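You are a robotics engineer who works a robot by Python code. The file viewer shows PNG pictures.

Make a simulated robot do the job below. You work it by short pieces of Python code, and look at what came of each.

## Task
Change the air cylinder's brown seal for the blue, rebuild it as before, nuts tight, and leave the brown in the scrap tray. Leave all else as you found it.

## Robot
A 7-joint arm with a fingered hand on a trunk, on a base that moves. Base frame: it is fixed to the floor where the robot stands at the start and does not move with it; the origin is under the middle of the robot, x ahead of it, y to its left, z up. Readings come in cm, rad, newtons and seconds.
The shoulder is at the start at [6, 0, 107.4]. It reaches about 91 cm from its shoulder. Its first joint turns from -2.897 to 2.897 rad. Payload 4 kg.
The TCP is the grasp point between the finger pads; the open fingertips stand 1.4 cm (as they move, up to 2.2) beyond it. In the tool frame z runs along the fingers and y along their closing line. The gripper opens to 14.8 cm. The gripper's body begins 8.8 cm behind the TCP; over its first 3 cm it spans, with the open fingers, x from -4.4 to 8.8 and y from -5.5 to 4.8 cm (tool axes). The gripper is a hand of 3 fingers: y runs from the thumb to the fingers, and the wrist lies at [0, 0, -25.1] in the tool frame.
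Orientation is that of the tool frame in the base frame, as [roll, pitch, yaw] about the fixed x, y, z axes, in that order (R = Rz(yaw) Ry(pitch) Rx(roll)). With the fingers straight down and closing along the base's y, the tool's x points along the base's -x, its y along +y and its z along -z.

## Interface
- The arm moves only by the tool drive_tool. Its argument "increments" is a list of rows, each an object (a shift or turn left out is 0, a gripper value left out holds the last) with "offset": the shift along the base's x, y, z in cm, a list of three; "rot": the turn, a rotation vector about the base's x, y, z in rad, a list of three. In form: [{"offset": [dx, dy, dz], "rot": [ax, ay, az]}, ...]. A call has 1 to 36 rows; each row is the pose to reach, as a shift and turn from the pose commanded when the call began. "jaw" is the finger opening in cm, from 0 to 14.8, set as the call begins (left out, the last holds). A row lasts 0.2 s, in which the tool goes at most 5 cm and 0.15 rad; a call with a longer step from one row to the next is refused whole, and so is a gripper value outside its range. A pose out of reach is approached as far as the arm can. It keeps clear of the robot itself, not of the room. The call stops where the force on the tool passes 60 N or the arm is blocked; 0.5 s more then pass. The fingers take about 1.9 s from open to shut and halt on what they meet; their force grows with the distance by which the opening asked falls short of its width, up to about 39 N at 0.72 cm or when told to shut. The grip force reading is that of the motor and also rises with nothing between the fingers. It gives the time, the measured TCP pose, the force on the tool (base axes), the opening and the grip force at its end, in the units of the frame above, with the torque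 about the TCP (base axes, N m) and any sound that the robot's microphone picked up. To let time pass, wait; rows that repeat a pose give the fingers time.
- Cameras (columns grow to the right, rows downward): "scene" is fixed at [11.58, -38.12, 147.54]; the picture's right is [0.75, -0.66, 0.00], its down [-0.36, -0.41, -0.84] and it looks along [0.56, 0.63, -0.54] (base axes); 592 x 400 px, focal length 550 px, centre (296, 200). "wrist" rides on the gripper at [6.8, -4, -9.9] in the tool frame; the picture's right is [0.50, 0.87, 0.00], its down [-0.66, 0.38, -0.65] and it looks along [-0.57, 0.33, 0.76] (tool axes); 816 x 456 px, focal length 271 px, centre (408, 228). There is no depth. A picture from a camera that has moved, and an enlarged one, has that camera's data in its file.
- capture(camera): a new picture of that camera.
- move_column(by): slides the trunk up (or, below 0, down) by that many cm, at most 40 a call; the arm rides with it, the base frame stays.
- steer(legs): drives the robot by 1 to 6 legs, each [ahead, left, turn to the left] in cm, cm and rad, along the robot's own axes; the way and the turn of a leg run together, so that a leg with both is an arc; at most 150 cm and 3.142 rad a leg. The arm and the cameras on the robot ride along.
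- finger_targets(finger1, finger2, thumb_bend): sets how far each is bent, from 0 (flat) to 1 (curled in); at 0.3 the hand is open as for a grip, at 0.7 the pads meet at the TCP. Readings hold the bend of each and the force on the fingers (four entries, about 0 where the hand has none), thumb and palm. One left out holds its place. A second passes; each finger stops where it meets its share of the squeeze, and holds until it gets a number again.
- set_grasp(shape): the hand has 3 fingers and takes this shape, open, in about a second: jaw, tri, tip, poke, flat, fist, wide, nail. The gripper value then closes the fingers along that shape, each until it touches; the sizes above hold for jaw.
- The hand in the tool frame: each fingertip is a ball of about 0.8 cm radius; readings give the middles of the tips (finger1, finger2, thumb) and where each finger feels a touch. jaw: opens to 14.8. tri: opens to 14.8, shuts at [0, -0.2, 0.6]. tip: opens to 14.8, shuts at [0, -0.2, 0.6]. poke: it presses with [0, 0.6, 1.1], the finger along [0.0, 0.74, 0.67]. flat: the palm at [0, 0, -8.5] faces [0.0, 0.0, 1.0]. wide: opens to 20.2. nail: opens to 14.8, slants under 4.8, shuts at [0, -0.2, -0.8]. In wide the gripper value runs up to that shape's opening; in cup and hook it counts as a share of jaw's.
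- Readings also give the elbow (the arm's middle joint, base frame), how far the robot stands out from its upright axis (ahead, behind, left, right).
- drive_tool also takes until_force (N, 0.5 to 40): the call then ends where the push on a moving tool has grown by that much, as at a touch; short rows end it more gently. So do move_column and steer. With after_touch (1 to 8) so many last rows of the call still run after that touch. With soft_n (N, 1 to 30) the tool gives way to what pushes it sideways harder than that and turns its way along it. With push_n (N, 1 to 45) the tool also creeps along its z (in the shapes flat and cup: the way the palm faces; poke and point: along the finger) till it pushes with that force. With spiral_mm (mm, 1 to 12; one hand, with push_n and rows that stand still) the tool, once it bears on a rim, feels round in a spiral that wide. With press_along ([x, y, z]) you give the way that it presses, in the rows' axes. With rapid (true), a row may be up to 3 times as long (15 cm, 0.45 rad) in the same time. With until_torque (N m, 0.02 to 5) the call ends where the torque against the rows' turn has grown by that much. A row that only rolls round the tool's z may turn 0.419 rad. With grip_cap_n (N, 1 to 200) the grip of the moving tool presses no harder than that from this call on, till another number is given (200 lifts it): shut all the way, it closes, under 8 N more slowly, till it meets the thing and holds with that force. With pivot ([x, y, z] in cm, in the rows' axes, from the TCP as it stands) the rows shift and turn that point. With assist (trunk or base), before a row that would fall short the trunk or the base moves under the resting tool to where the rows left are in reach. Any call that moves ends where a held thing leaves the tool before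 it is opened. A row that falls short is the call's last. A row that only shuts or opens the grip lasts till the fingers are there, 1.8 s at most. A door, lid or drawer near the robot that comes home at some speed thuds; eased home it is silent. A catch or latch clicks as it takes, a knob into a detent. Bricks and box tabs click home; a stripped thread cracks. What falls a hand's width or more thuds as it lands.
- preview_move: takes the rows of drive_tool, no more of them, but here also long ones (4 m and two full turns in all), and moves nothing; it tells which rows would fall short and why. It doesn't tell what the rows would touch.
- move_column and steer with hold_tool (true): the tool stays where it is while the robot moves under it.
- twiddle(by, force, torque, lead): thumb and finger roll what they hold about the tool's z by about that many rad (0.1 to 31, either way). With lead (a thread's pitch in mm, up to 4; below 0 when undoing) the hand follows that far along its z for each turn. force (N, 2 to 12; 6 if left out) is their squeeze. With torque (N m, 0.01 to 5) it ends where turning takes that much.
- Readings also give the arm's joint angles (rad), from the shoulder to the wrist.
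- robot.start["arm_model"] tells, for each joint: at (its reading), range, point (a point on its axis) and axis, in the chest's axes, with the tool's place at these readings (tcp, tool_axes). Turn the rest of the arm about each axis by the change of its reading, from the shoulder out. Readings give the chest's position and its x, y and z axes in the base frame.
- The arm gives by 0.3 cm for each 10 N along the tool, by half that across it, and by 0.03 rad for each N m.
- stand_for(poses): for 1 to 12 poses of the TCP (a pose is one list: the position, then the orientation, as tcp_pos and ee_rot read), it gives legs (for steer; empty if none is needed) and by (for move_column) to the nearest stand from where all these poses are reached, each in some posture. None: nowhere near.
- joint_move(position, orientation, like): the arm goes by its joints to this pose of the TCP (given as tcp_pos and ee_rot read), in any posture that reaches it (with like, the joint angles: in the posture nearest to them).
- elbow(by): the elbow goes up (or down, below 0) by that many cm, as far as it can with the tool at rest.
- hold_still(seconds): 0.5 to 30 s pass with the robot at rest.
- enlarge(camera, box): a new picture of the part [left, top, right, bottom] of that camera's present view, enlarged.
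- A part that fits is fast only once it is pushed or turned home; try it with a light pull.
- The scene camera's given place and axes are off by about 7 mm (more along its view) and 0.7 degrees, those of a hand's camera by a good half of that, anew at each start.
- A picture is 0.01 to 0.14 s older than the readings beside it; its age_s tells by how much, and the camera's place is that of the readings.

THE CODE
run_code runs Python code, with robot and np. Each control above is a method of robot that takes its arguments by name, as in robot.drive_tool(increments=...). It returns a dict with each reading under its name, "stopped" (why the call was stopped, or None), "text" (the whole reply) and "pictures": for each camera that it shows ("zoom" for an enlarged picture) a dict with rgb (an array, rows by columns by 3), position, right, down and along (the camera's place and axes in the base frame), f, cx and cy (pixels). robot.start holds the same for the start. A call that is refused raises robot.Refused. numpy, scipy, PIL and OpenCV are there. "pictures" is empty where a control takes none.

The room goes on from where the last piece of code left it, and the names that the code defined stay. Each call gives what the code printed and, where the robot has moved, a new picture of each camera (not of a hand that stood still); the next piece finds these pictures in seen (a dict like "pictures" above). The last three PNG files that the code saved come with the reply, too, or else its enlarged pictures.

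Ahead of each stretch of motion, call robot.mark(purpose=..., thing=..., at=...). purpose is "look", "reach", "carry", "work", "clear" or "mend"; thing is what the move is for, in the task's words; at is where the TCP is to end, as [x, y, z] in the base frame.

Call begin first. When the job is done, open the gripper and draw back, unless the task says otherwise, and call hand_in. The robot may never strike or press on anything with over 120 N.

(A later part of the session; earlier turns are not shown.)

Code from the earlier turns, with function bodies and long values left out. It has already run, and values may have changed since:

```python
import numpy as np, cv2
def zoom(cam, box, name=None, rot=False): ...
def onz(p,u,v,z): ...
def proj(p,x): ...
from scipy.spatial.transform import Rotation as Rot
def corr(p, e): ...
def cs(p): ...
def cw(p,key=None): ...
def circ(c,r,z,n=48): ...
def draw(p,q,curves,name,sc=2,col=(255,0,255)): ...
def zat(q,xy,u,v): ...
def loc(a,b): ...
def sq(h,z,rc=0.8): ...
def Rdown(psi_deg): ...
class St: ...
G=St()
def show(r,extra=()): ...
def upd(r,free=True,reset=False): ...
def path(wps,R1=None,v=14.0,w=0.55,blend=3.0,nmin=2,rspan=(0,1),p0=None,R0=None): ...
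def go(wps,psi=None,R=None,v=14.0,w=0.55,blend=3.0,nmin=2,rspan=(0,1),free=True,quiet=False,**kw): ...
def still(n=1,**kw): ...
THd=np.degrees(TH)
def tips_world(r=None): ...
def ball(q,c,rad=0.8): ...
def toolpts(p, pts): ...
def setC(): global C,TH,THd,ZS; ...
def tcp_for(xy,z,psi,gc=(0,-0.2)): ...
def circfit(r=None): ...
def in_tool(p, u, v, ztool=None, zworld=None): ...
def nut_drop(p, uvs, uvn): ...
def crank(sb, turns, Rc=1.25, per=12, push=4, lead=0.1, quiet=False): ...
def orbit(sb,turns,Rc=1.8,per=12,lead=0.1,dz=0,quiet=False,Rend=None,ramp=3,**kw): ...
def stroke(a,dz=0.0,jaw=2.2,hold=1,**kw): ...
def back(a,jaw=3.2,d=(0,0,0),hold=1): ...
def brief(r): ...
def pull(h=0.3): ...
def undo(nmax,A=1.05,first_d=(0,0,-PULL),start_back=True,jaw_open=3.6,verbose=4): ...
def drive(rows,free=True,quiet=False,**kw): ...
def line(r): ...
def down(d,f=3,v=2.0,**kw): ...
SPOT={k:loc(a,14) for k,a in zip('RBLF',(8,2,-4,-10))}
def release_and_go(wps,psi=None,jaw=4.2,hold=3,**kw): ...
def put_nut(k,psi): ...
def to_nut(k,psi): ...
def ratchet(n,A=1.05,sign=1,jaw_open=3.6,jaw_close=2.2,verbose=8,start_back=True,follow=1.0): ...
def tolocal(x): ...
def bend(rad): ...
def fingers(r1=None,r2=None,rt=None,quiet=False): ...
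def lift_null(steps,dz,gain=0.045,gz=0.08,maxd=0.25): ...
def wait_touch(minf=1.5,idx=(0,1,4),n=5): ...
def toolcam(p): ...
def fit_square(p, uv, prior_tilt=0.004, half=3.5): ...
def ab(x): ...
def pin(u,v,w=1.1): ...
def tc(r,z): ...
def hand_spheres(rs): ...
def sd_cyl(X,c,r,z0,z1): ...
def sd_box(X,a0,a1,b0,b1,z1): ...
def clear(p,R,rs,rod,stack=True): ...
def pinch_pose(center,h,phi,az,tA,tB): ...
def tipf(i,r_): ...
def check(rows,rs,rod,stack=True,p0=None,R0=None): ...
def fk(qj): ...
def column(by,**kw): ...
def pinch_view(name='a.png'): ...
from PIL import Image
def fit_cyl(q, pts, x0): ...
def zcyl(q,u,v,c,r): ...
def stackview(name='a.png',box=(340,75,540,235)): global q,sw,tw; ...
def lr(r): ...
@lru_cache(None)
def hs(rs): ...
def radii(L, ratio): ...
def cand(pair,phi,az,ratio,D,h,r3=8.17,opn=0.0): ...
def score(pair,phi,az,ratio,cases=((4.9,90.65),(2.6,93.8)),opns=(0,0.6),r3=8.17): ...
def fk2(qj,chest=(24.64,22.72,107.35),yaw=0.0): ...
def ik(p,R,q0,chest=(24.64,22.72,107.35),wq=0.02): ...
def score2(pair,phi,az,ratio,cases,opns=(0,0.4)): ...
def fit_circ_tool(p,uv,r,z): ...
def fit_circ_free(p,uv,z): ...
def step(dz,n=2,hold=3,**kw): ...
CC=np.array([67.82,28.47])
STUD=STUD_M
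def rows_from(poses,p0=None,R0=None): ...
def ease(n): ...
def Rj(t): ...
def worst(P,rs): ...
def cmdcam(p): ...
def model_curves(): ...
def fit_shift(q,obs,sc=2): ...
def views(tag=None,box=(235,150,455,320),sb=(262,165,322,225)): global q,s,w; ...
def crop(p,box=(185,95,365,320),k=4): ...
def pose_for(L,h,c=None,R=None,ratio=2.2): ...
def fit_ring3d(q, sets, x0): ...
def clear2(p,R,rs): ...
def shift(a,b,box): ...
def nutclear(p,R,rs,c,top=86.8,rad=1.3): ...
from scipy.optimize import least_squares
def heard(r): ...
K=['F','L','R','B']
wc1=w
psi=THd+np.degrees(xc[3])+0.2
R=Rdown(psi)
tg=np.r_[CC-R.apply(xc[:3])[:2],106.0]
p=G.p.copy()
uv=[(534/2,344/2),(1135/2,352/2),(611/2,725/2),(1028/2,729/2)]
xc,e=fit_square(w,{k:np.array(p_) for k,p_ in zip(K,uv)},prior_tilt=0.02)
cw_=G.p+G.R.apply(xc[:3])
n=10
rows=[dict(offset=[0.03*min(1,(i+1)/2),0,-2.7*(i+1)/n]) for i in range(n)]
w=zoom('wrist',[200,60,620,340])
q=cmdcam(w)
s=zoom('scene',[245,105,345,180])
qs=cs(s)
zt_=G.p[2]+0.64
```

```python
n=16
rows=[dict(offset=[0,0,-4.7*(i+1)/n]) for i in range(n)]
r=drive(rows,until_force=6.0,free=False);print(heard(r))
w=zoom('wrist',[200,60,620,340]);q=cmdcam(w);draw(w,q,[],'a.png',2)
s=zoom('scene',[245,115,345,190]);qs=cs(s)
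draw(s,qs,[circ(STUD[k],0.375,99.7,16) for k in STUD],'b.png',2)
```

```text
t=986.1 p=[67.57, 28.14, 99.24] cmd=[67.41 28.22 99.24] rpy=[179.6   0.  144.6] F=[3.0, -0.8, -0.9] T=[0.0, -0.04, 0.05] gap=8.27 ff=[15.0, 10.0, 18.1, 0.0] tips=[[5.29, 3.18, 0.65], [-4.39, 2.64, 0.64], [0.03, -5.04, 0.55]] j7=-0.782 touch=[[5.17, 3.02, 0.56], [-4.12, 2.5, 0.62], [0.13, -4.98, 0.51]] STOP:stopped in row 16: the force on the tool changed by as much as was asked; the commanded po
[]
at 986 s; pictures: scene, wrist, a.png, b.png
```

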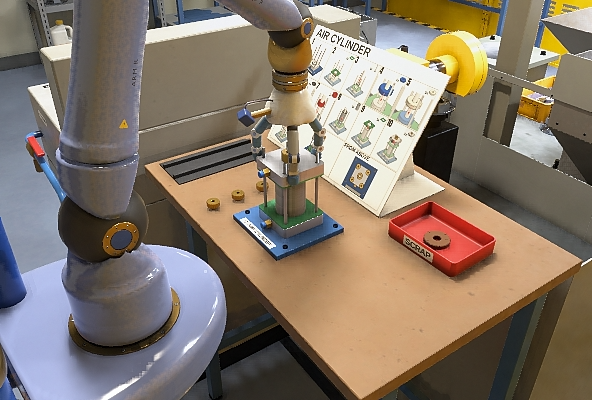

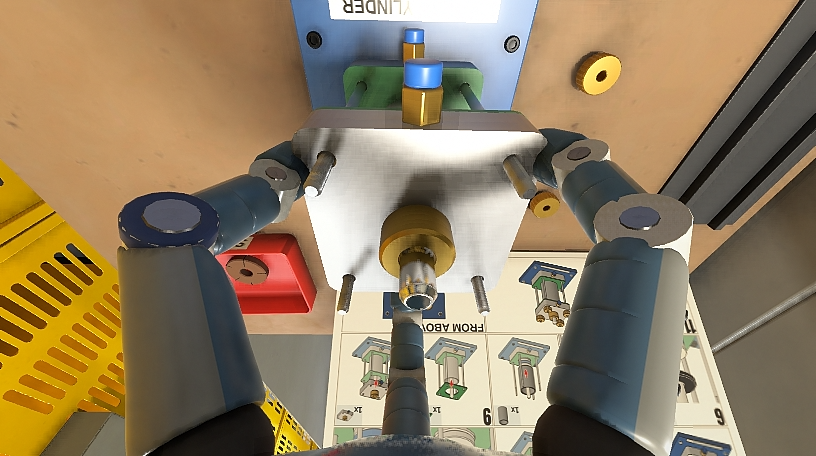

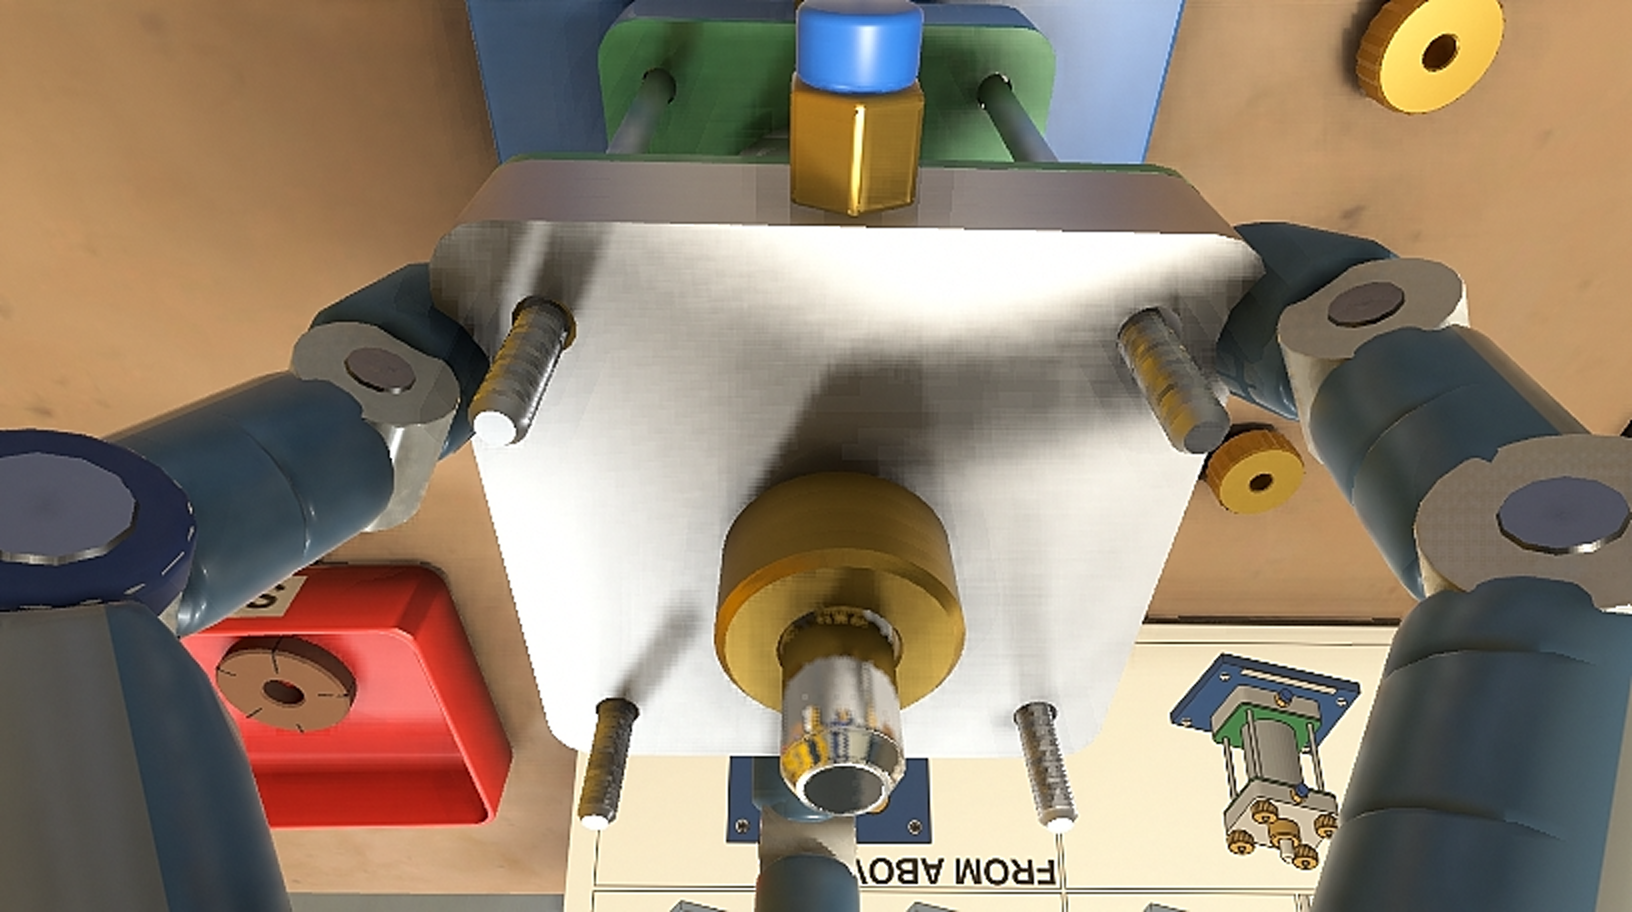

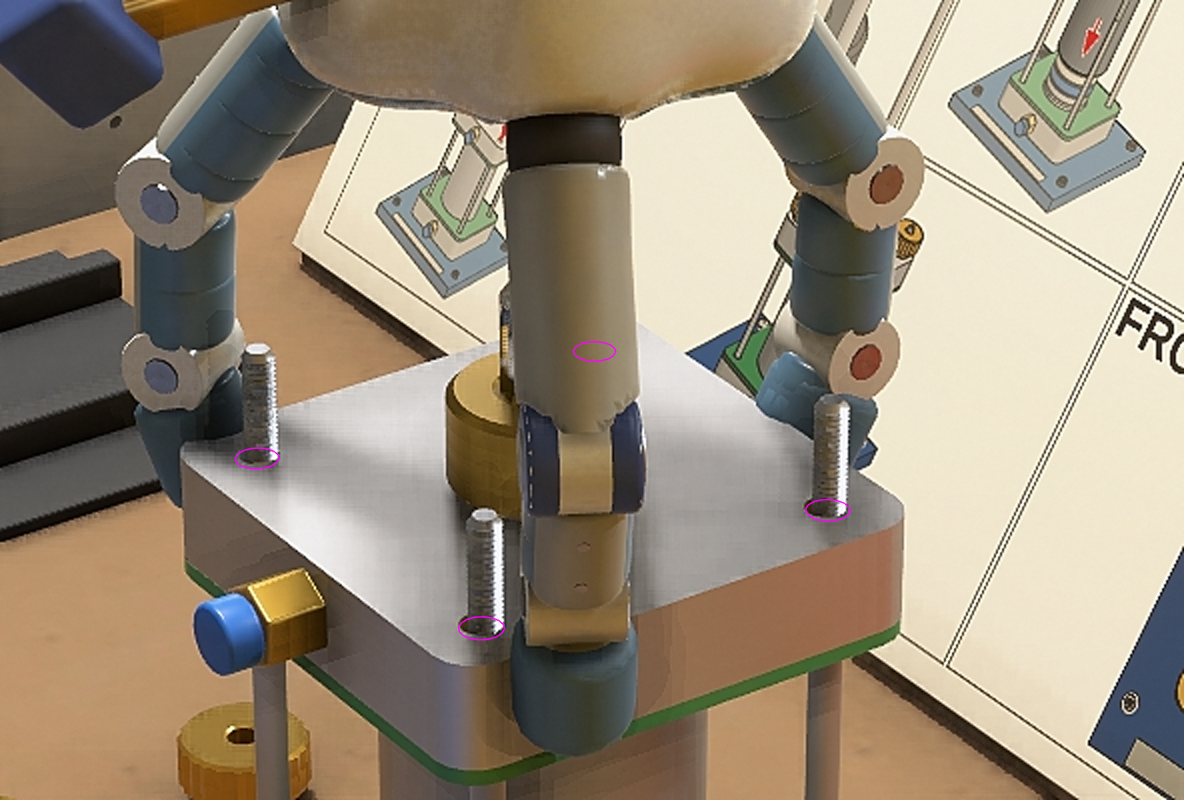

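```python
s=zoom('scene',[195,165,295,232]);Image.fromarray(s['rgb']).resize((1184,800),Image.LANCZOS).save('a.png');qs=cs(s)
for k in SPOT: print(k,SPOT[k],proj(qs,[*SPOT[k],86.8])*2)
w=zoom('wrist',[500,30,700,250]);Image.fromarray(w['rgb']).resize((1632,912),Image.LANCZOS).save('b.png');q=cmdcam(w)
for k in SPOT: print(k,proj(q,[*SPOT[k],86.8])*2)
```

```text
R [77.41 41.43] [1071.23  141.06]
B [71.45 42.12] [793.65 236.47]
L [65.49 42.8 ] [502.32 336.61]
F [59.53 43.49] [196.19 441.84]
R [582.91 744.76]
B [681.13 519.94]
L [817.7  207.33]
F [1020.53 -256.96]
at 986 s; pictures: a.png, b.png
```

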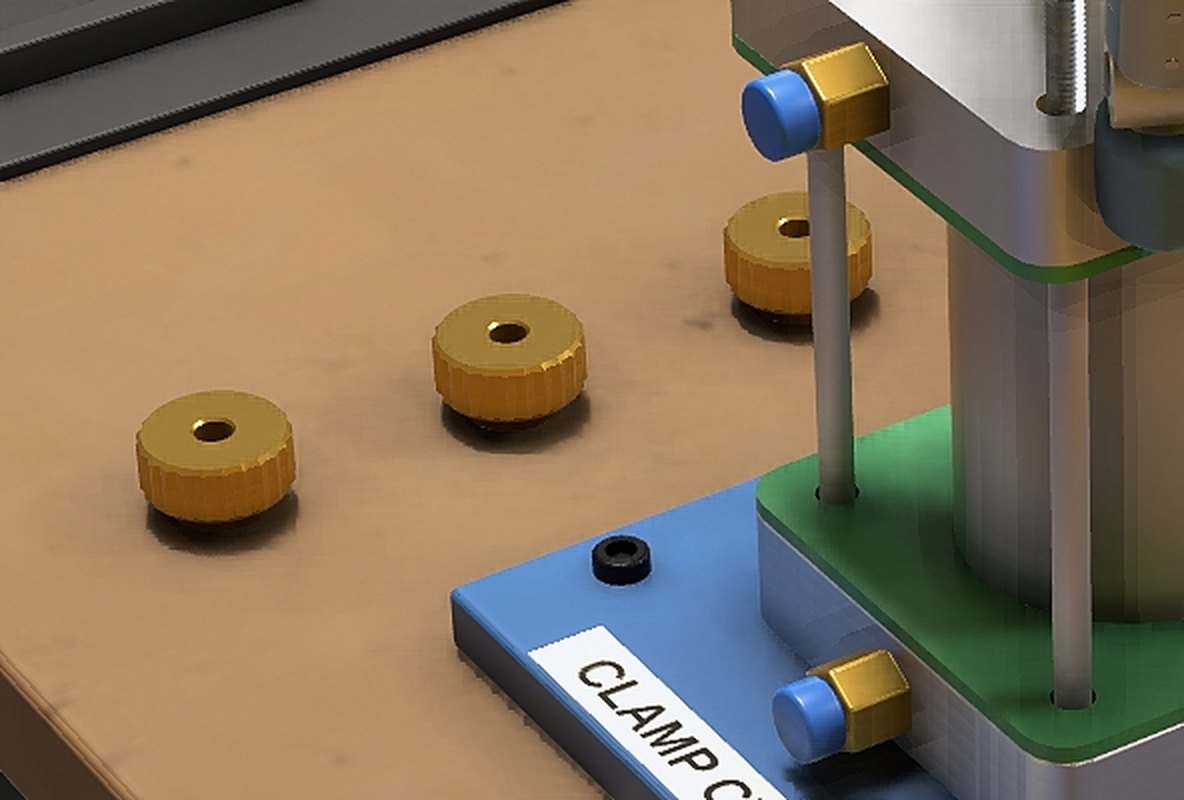

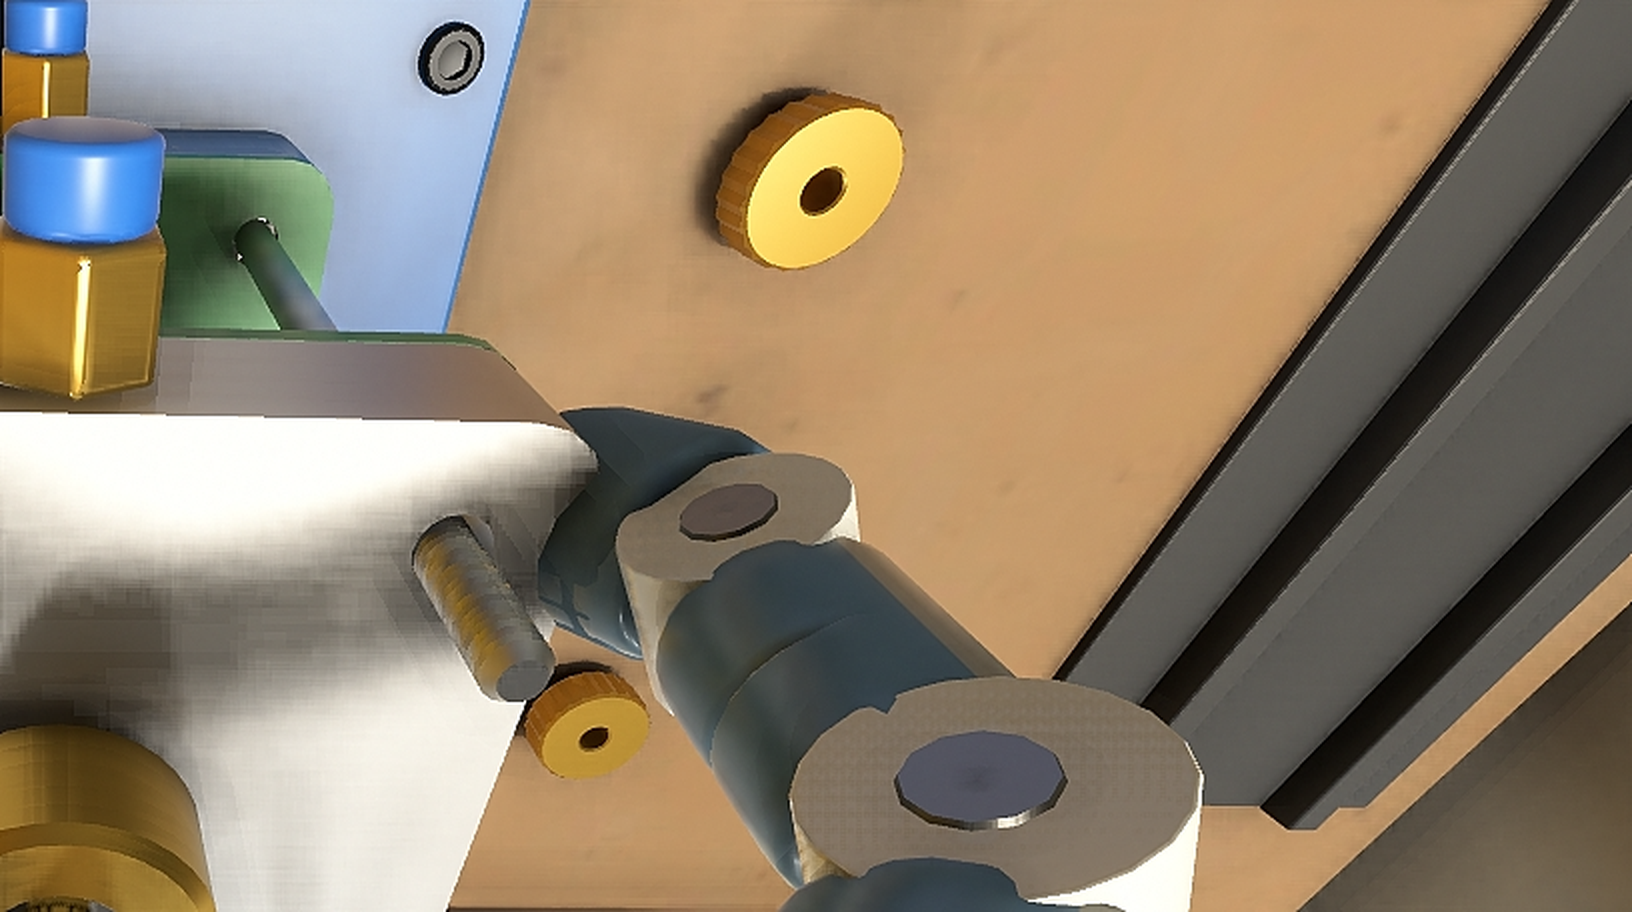

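```python
NUT={k:onz(qs,u/2,v/2,86.8)[:2] for k,(u,v) in {'F':(213,430),'L':(508,332),'B':(795,227)}.items()}
NUT['R']=onz(q,594/2,738/2,86.8)[:2];print(NUT,onz(q,822/2,190/2,86.8))
PSI0={'F':158.6,'B':218.6,'L':188.6,'R':128.6}
robot.mark(purpose='clear',thing='cap',at=[67.4,28.3,105.6])
rows=[dict(offset=[0,0,0])]*3+path([G.p+[0,0,6.4]],v=10)
r=drive(rows,jaw=12.4,free=False)
def over_nut(k,z=90.0,v=13):
    robot.mark(purpose='reach',thing='nut',at=[float(NUT[k][0]),float(NUT[k][1]),86.9])
    p=G.p.copy()
    wps=([[p[0],p[1],106.6]] if p[2]<105 else [])+[[*NUT[k],106.0],[*NUT[k],z]]
    rows=path(wps,Rdown(PSI0[k]),v=v,blend=[2.0,5] if len(wps)==3 else 5,rspan=(0.15 if len(wps)==3 else 0.05,0.85))
    poses=[(G.p+np.array(x['offset']),Rot.from_rotvec(x['rot'])*G.R) for x in rows]
    print(worst(poses[4:],(2.9,2.9,2.9)))
    return drive(rows,jaw=4.2)
r=over_nut('F')
w=zoom('wrist',[330,90,490,220]);q=cmdcam(w);draw(w,q,[circ(NUT['F'],1.25,86.8),circ(NUT['F'],0.33,86.8)],'a.png',2)
s=zoom('scene',[245,115,345,190]);Image.fromarray(s['rgb']).resize((1184,800),Image.LANCZOS).save('b.png')
```

```text
{'F': array([59.95, 43.62]), 'L': array([65.65, 42.87]), 'B': array([71.67, 42.37]), 'R': array([77.22, 41.65])} [65.21 42.78 86.8 ]
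t=988.7 p=[67.48, 28.38, 105.43] cmd=[ 67.41  28.22 105.64] rpy=[179.6   0.  144.7] F=[-0.8, 0.3, 0.5] T=[0.02, -0.01, 0.01] gap=12.5 ff=[0.1, 0.0, 0.0, 0.0] tips=[[6.14, 3.48, 0.65], [-5.98, 3.46, 0.6], [0.05, -6.98, 0.58]] j7=-0.796
{'nuts': (2.13, 'f2l2')}
t=991.6 p=[59.99, 43.57, 89.88] cmd=[59.97 43.61 89.96] rpy=[179.9   0.2 158.7] F=[0.2, -0.1, -0.2] T=[-0.01, 0.0, 0.02] gap=4.15 ff=[0.0, 0.0, 0.1, 0.1] tips=[[2.46, 1.42, 0.5], [-2.48, 1.41, 0.59], [0.0, -2.88, 0.57]] j7=-0.422
at 992 s; pictures: scene, wrist, a.png, b.png
```

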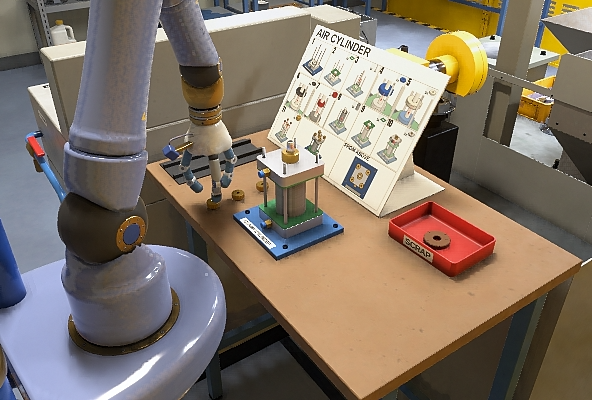

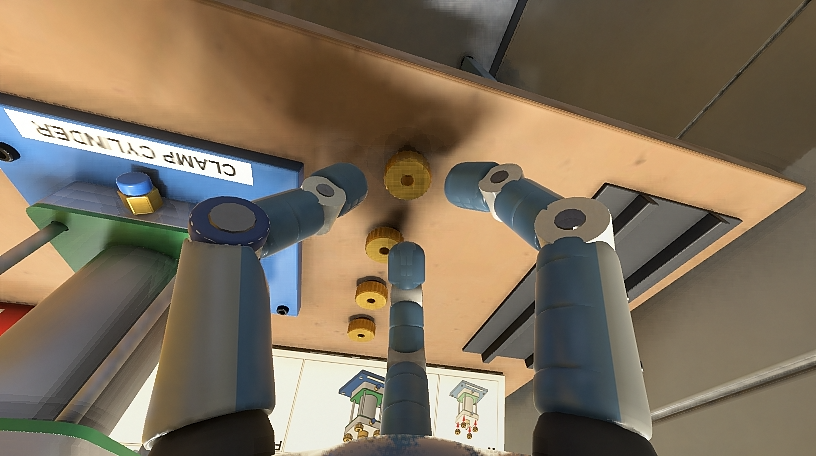

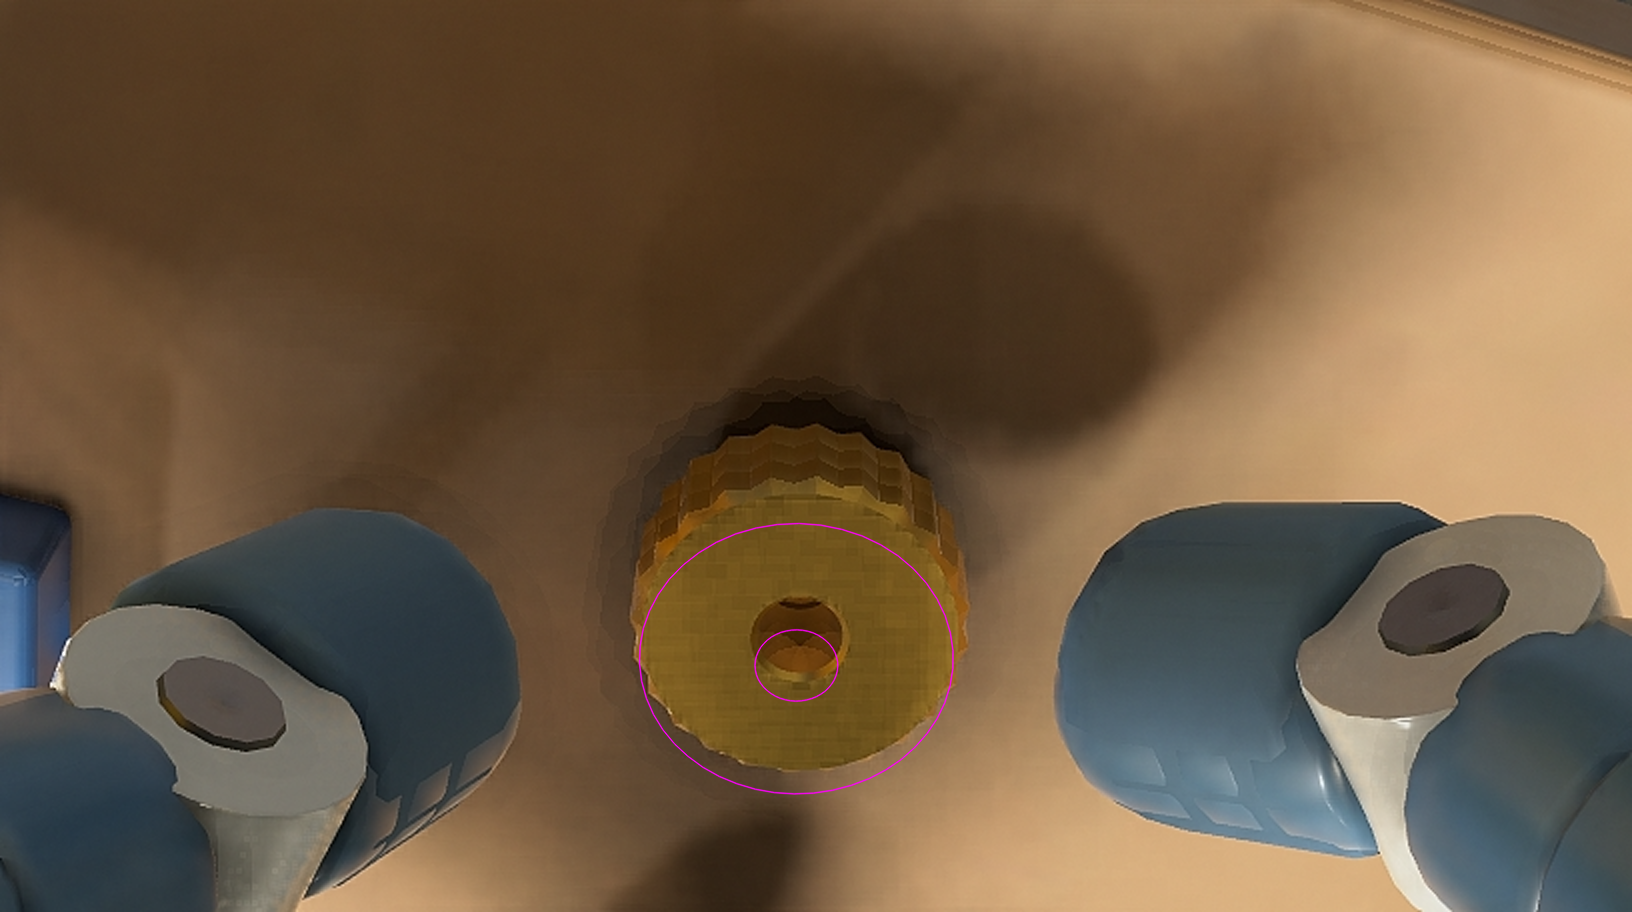

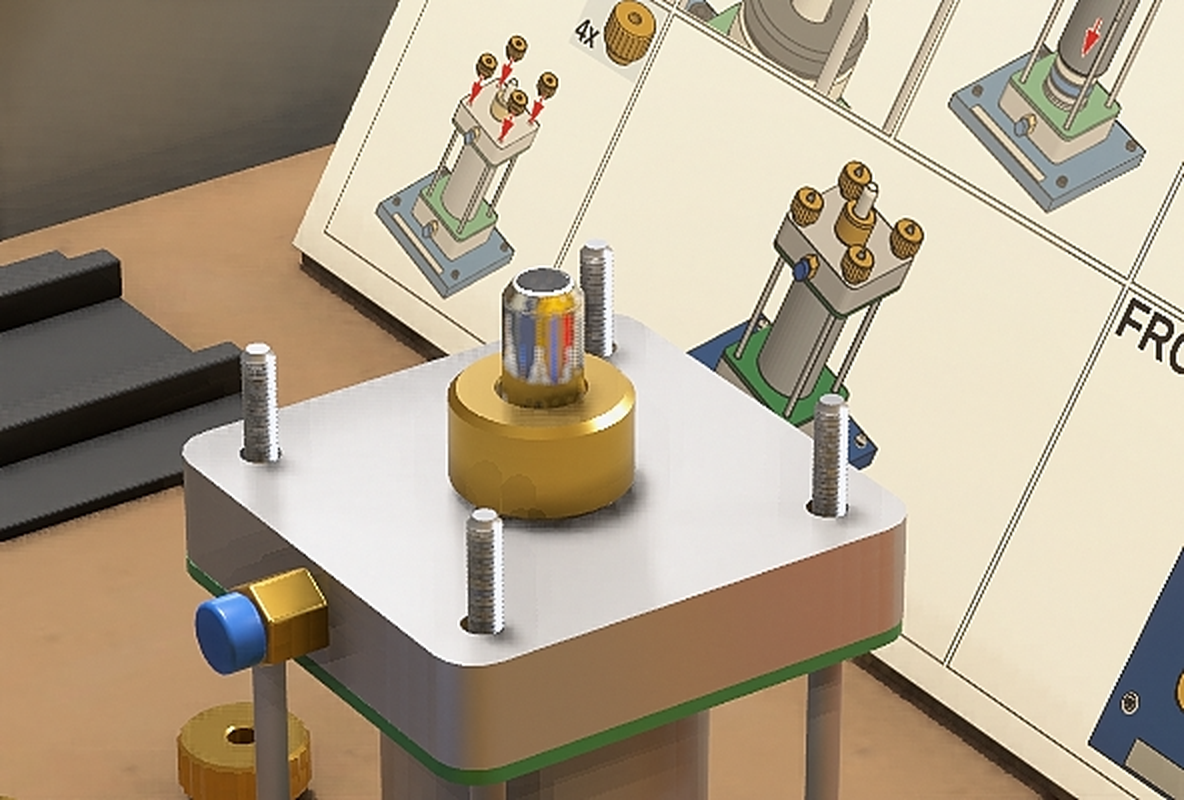

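```python
s_cap=s
def pick_nut(u,v,z=86.88):
    c=onz(q,u/2,v/2,86.8)[:2];print('nut at',c)
    r=go([[c[0],c[1],G.p[2]-1.0],[c[0],c[1],z]],v=4,blend=0.6,until_force=2.5,quiet=True);print(brief(r))
    r=still(2,jaw=2.2,free=False,quiet=True);print(brief(r),r.get('touch'))
    return r
r=pick_nut(800,638)
w=zoom('wrist',[330,130,490,260]);q=cmdcam(w);draw(w,q,[],'a.png',2)
s=zoom('scene',[190,180,240,220]);Image.fromarray(s['rgb']).resize((1184,800),Image.LANCZOS).save('b.png')
```

```text
nut at [59.7  43.62]
t=993.2 F=[0.3, 0.3, 0.4] Tz=0.01 gap=4.15 ff=[0.0, 0.1, 0.0, 0.1, 0.1, 0.1] r=2.86 c=[-0.01 -0.02] z=86.77 
t=994.7 F=[-0.4, 0.1, 0.3] Tz=0.0 gap=2.37 ff=[6.9, 7.5, 0.0, 0.0, 7.5, 0.0] r=1.90 c=[-0.13 -0.01] z=86.78  [[1.07, 0.61, 0.45], [-1.2, 0.57, 0.45], [-0.11, -1.31, 0.5]]
at 995 s; pictures: scene, wrist, a.png, b.png
```

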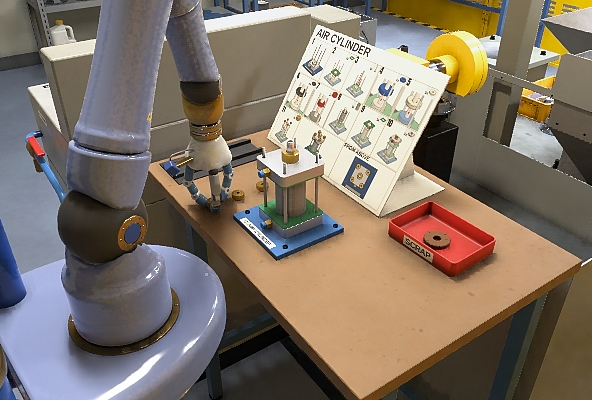

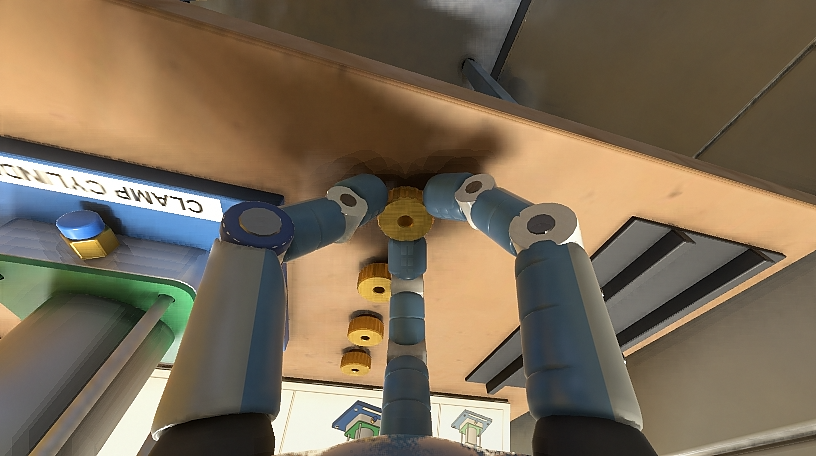

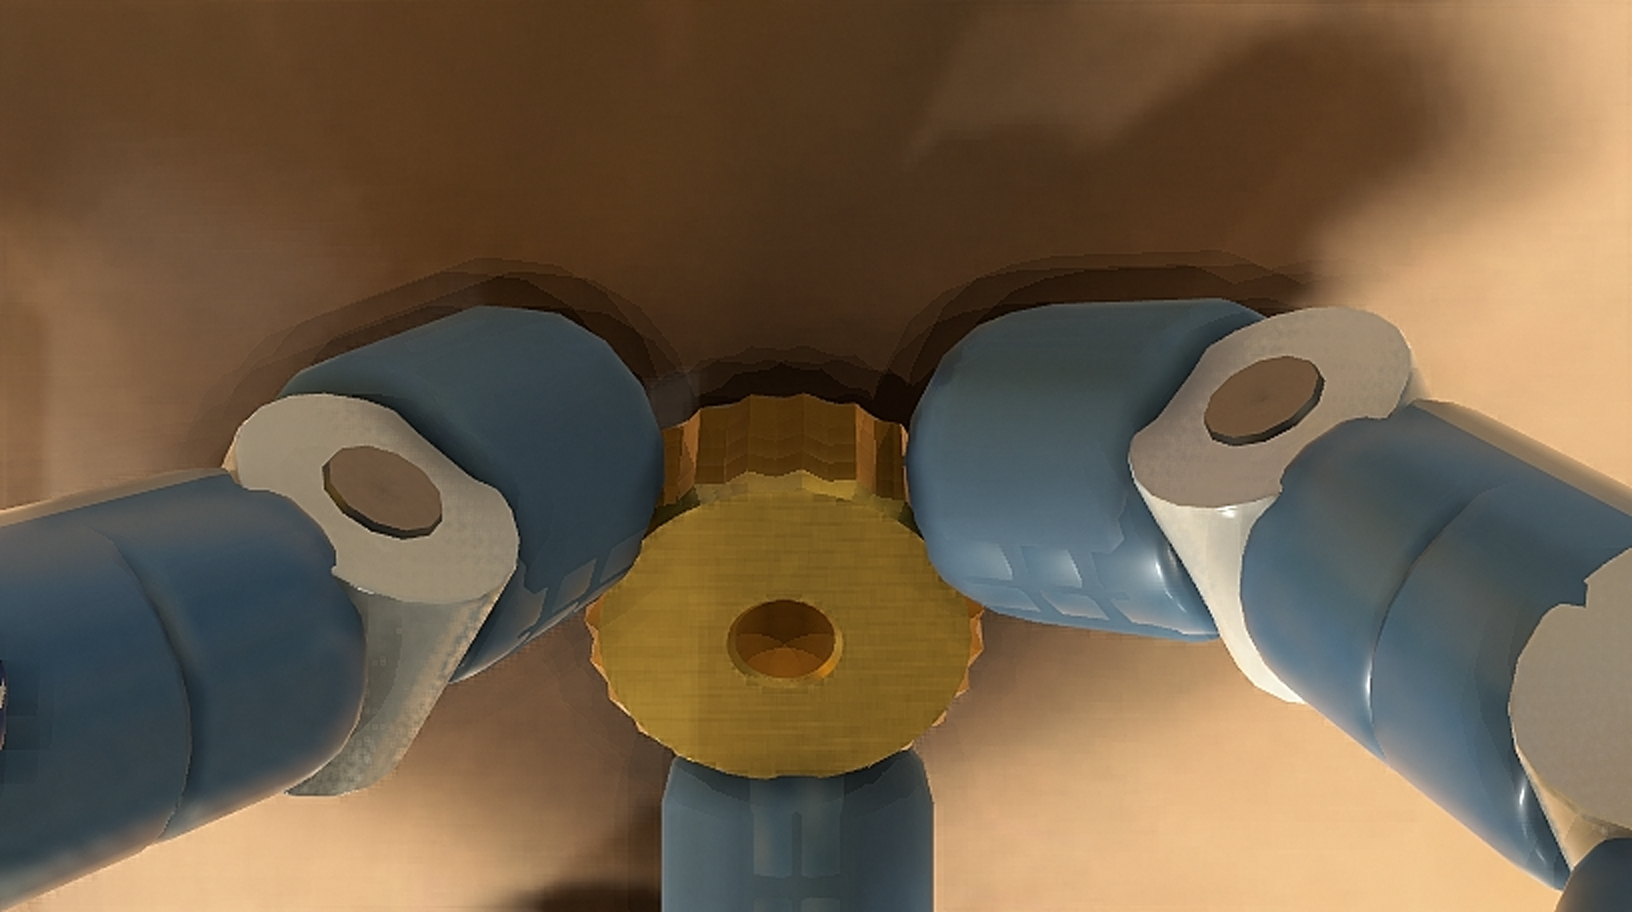

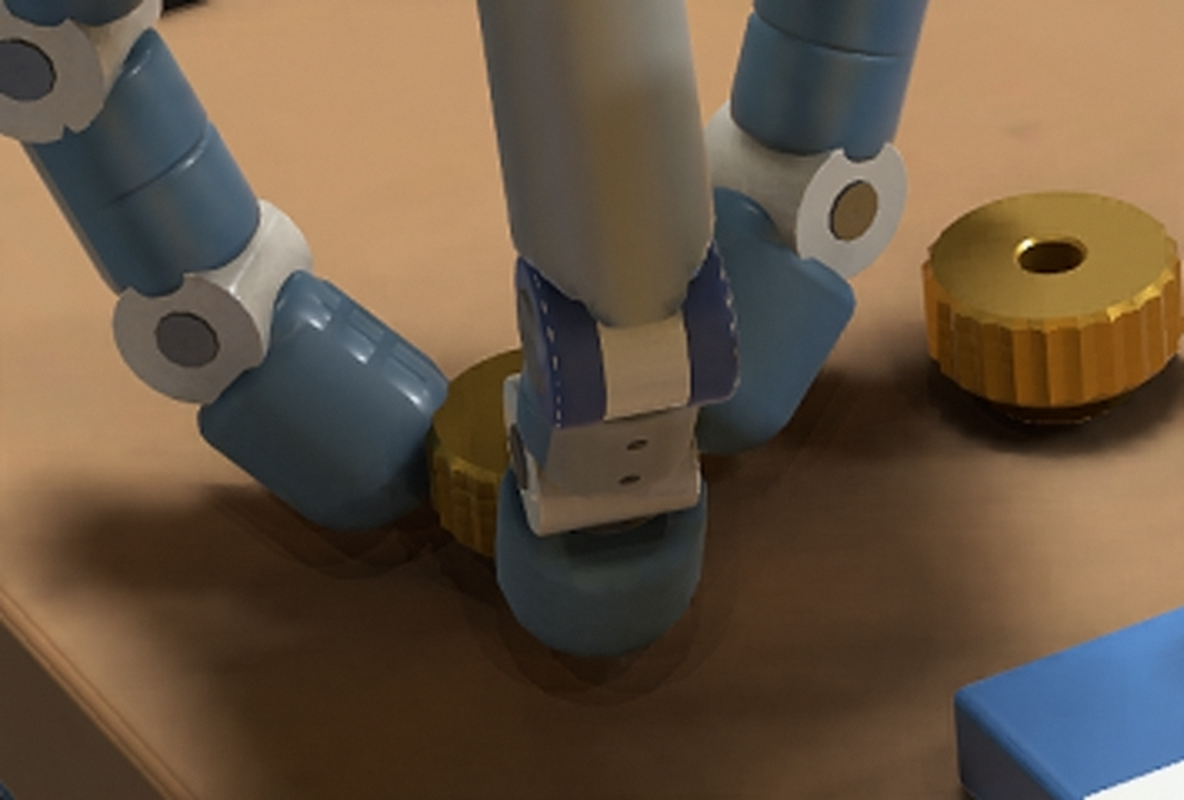

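```python
def nut_in_tool(w,u,v,uw=None):
    return in_tool(w,u/2,v/2,0.0)
print(nut_in_tool(w,784,641), 'dia',np.linalg.norm(in_tool(w,984/2,628/2,0.1)-in_tool(w,586/2,622/2,0.1)))
def carry_nut(k,z=103.9,off=(0,0)):
    robot.mark(purpose='carry',thing='nut',at=[float(STUD[k][0]),float(STUD[k][1]),101.7])
    p=G.p.copy();t=STUD[k]-np.array(off)
    r=go([[p[0],p[1],106.4],[*t,106.2],[*t,z]],psi=PSI0[k],v=12,blend=[5,1.5],quiet=True);print(brief(r),G.p,r['tcp_pos'])
    return r
def stud_views():
    global w,q,s,qs
    w=zoom('wrist',[280,90,540,300]);q=cmdcam(w)
    draw(w,q,[circ(STUD[k],0.17,101.72,16) for k in STUD]+[circ(STUD[k],0.3,99.7,16) for k in STUD]+[circ(CC,0.45,103.5),circ(CC,1.6,99.7)],'a.png',2)
    s=zoom('scene',[255,115,335,175]);qs=cs(s);Image.fromarray(s['rgb']).resize((1184,800),Image.LANCZOS).save('b.png')
r=carry_nut('F',off=G.R.apply([-0.06,-0.02,0])[:2])
stud_views()
```

```text
[-0.06 -0.03  0.  ] dia 2.6888319388448503
t=998.3 F=[0.0, -0.9, -0.1] Tz=-0.04 gap=2.41 ff=[8.6, 10.4, 0.0, 0.1, 10.1, 0.0] r=1.87 c=[-0.19 -0.05] z=103.88  [ 63.88  25.44 103.9 ] [63.85, 25.46, 103.88]
at 998 s; pictures: scene, wrist, a.png, b.png
```

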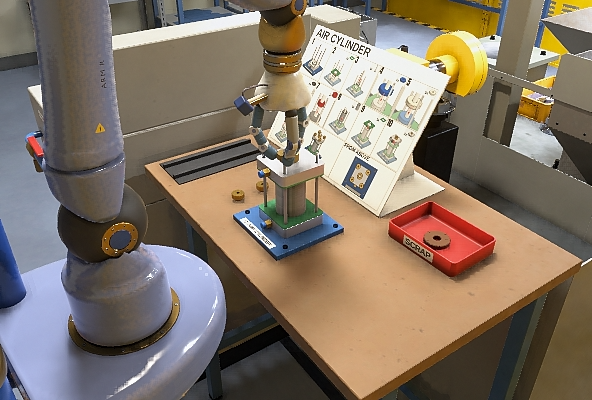

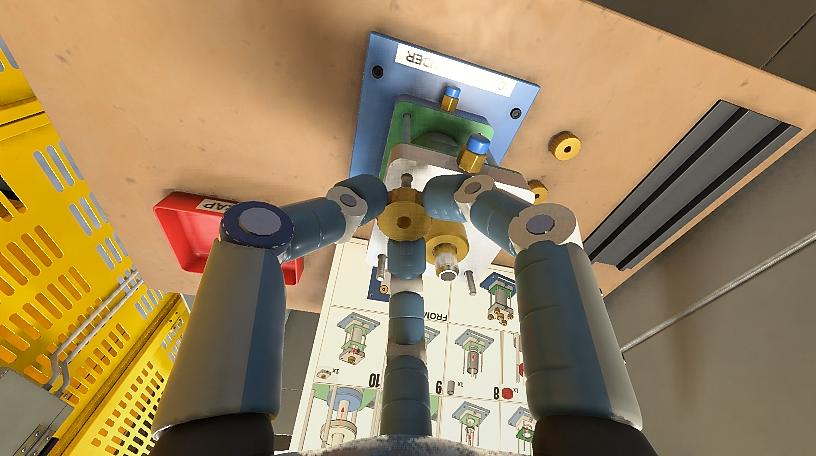

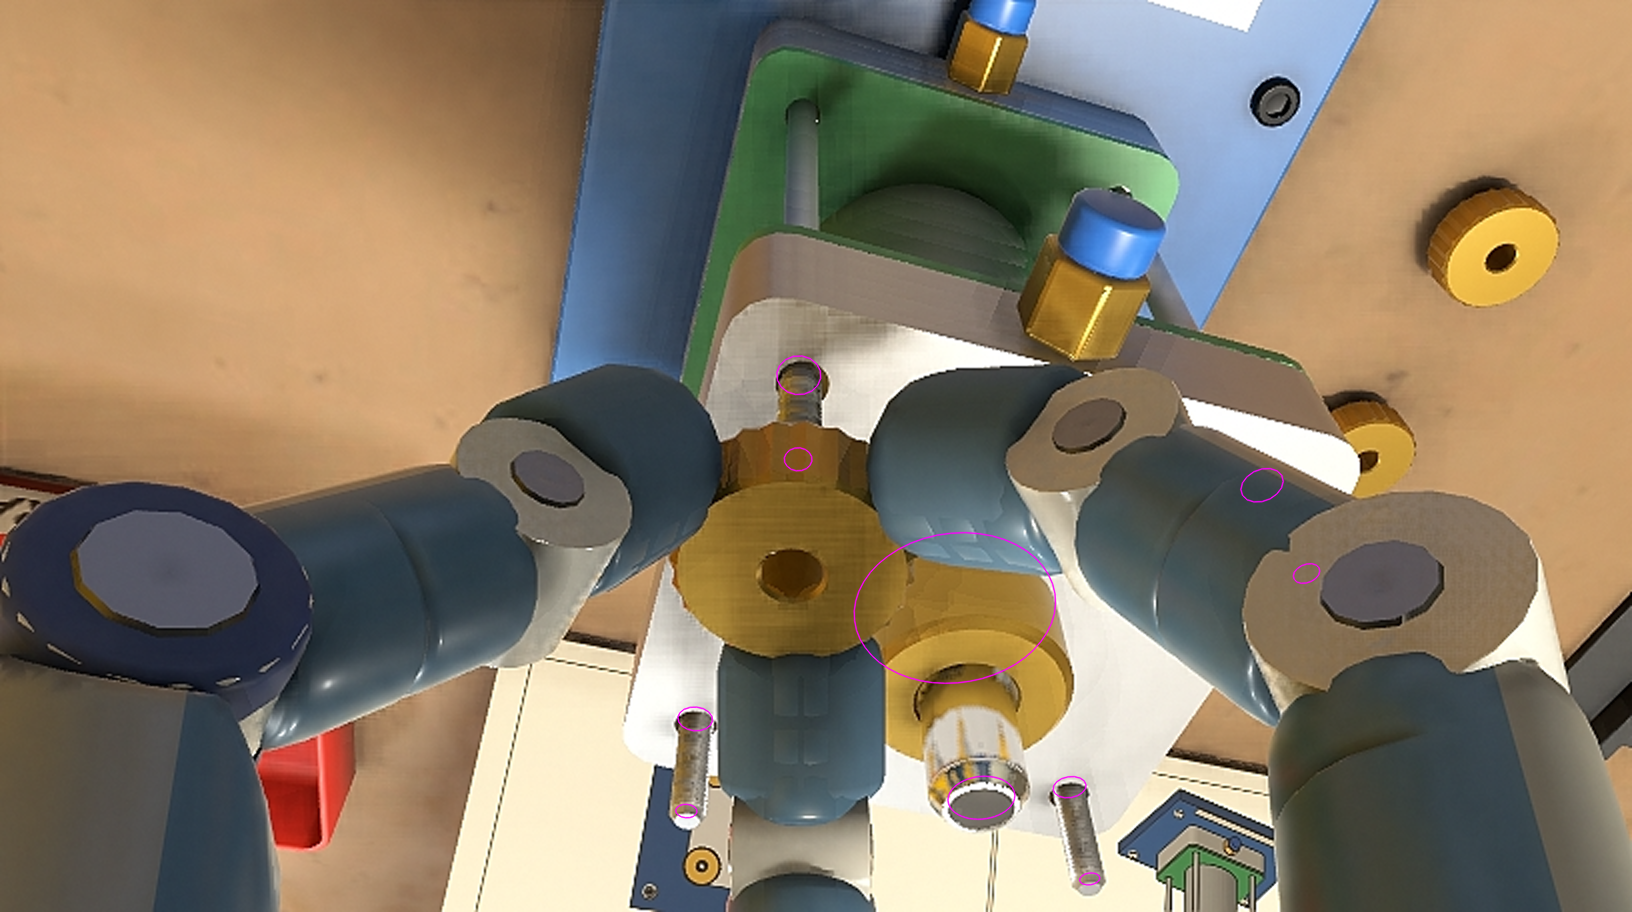

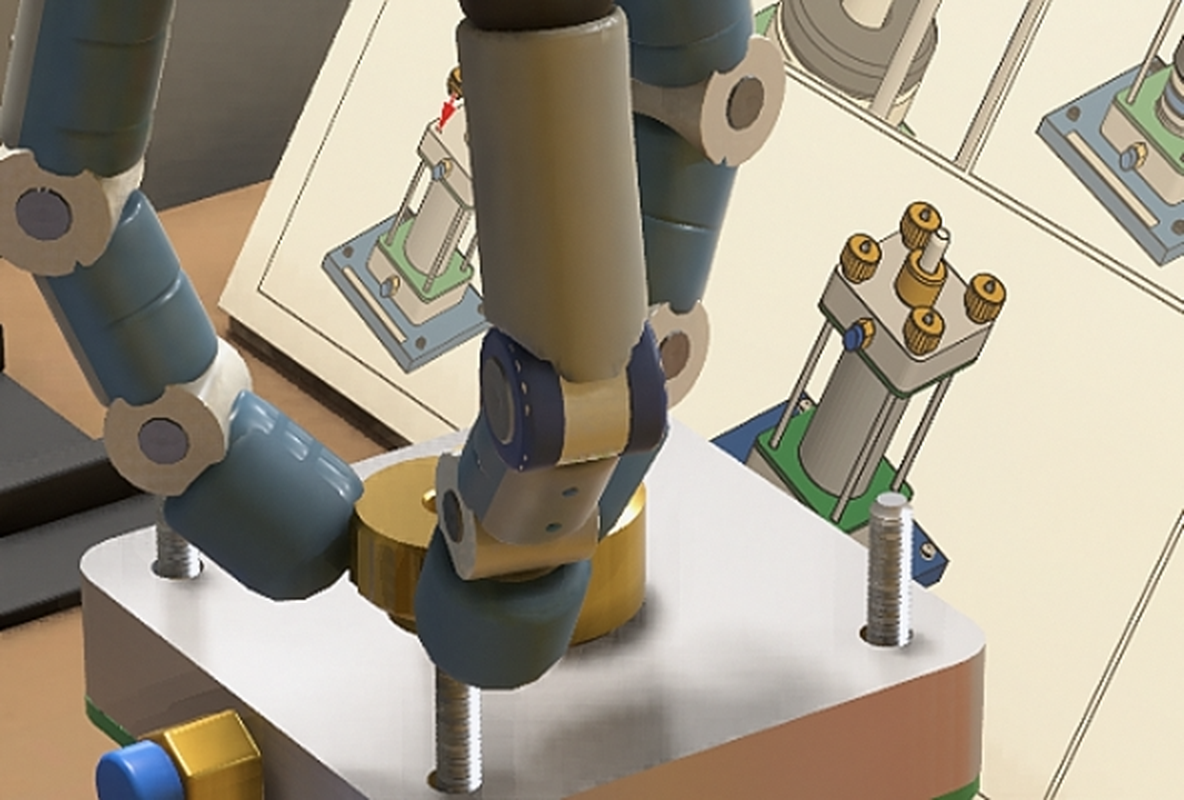

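```python
def align(k,obs,nutpix,zn=0.0):
    # obs: list of (xyz, (u,v) in the doubled picture); returns the hand's true offset and the nut's offset from stud k
    def res(d):
        qq=dict(q);qq['position']=q['position']+d
        return np.r_[np.concatenate([(proj(qq,np.array(X,float))*2-np.array(uv_))/2.0 for X,uv_ in obs]),d[2]/0.08]
    sol=least_squares(res,np.zeros(3));d=sol.x
    nt=in_tool(w,nutpix[0]/2,nutpix[1]/2,zn)
    nw=G.p+d+G.R.apply(nt)
    print('hand off',d.round(3),'resid',np.abs(sol.fun).max().round(2),'nut in tool',nt.round(3),'move by',(STUD[k]-nw[:2]).round(3))
    return d,STUD[k]-nw[:2]
ST=lambda k,z=101.72:[*STUD[k],z]
d,mv=align('F',[(ST('F',99.7),(800,382)),(ST('R'),(686,821)),(ST('B'),(1089,886)),([*CC,103.5],(981,807))],(792,575))
print('scene: stud axis at nut top',proj(qs,ST('F',103.9))*2,proj(qs,ST('F',100.5))*2,'px/cm',qs['f']*2/np.linalg.norm(np.array(ST('F',103.9))-qs['position']))
```

```text
hand off [-0.08 -0.02 -0.09] resid 1.31 nut in tool [-0.14 -0.04  0.  ] move by [0.03 0.06]
scene: stud axis at nut top [449.45 499.75] [452.61 731.56] px/cm 78.15294965825281
at 998 s; pictures: none, as the robot has not moved
```

```python
def lower_nut(mv,zend=101.35,f=2.5):
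    dz=G.p[2]-zend;n=int(np.ceil(dz/0.25))
    rows=[dict(offset=[float(mv[0]*min(1,(i+1)/1.5)),float(mv[1]*min(1,(i+1)/1.5)),float(-dz*(i+1)/n)]) for i in range(n)]
    r=drive(rows,until_force=f,free=False,quiet=True);print(brief(r),G.p,r['tcp_pos'],r.get('touch'),heard(r));return r
def nut_views():
    global w,q,s,qs
    w=zoom('wrist',[330,130,490,260]);q=cmdcam(w);draw(w,q,[],'a.png',2)
    s=zoom('scene',[255,125,335,185]);qs=cs(s);Image.fromarray(s['rgb']).resize((1184,800),Image.LANCZOS).save('b.png')
r=lower_nut([0.02,0.03]);nut_views()
```

```text
t=1001.0 F=[-0.9, 0.3, -0.2] Tz=0.0 gap=2.38 ff=[8.4, 10.2, 0.0, 0.1, 10.4, 0.1] r=1.87 c=[-0.19 -0.05] z=101.56 stopped in row 11: the force on the tool changed by as much as was asked; the commanded pose now lies on the row's line, as far along as the tool got [ 63.9   25.47 101.56] [63.86, 25.64, 101.56] [[0.96, 0.57, 0.51], [-1.31, 0.62, 0.41], [-0.14, -1.31, 0.5]] []
at 1001 s; pictures: scene, wrist, a.png, b.png
```

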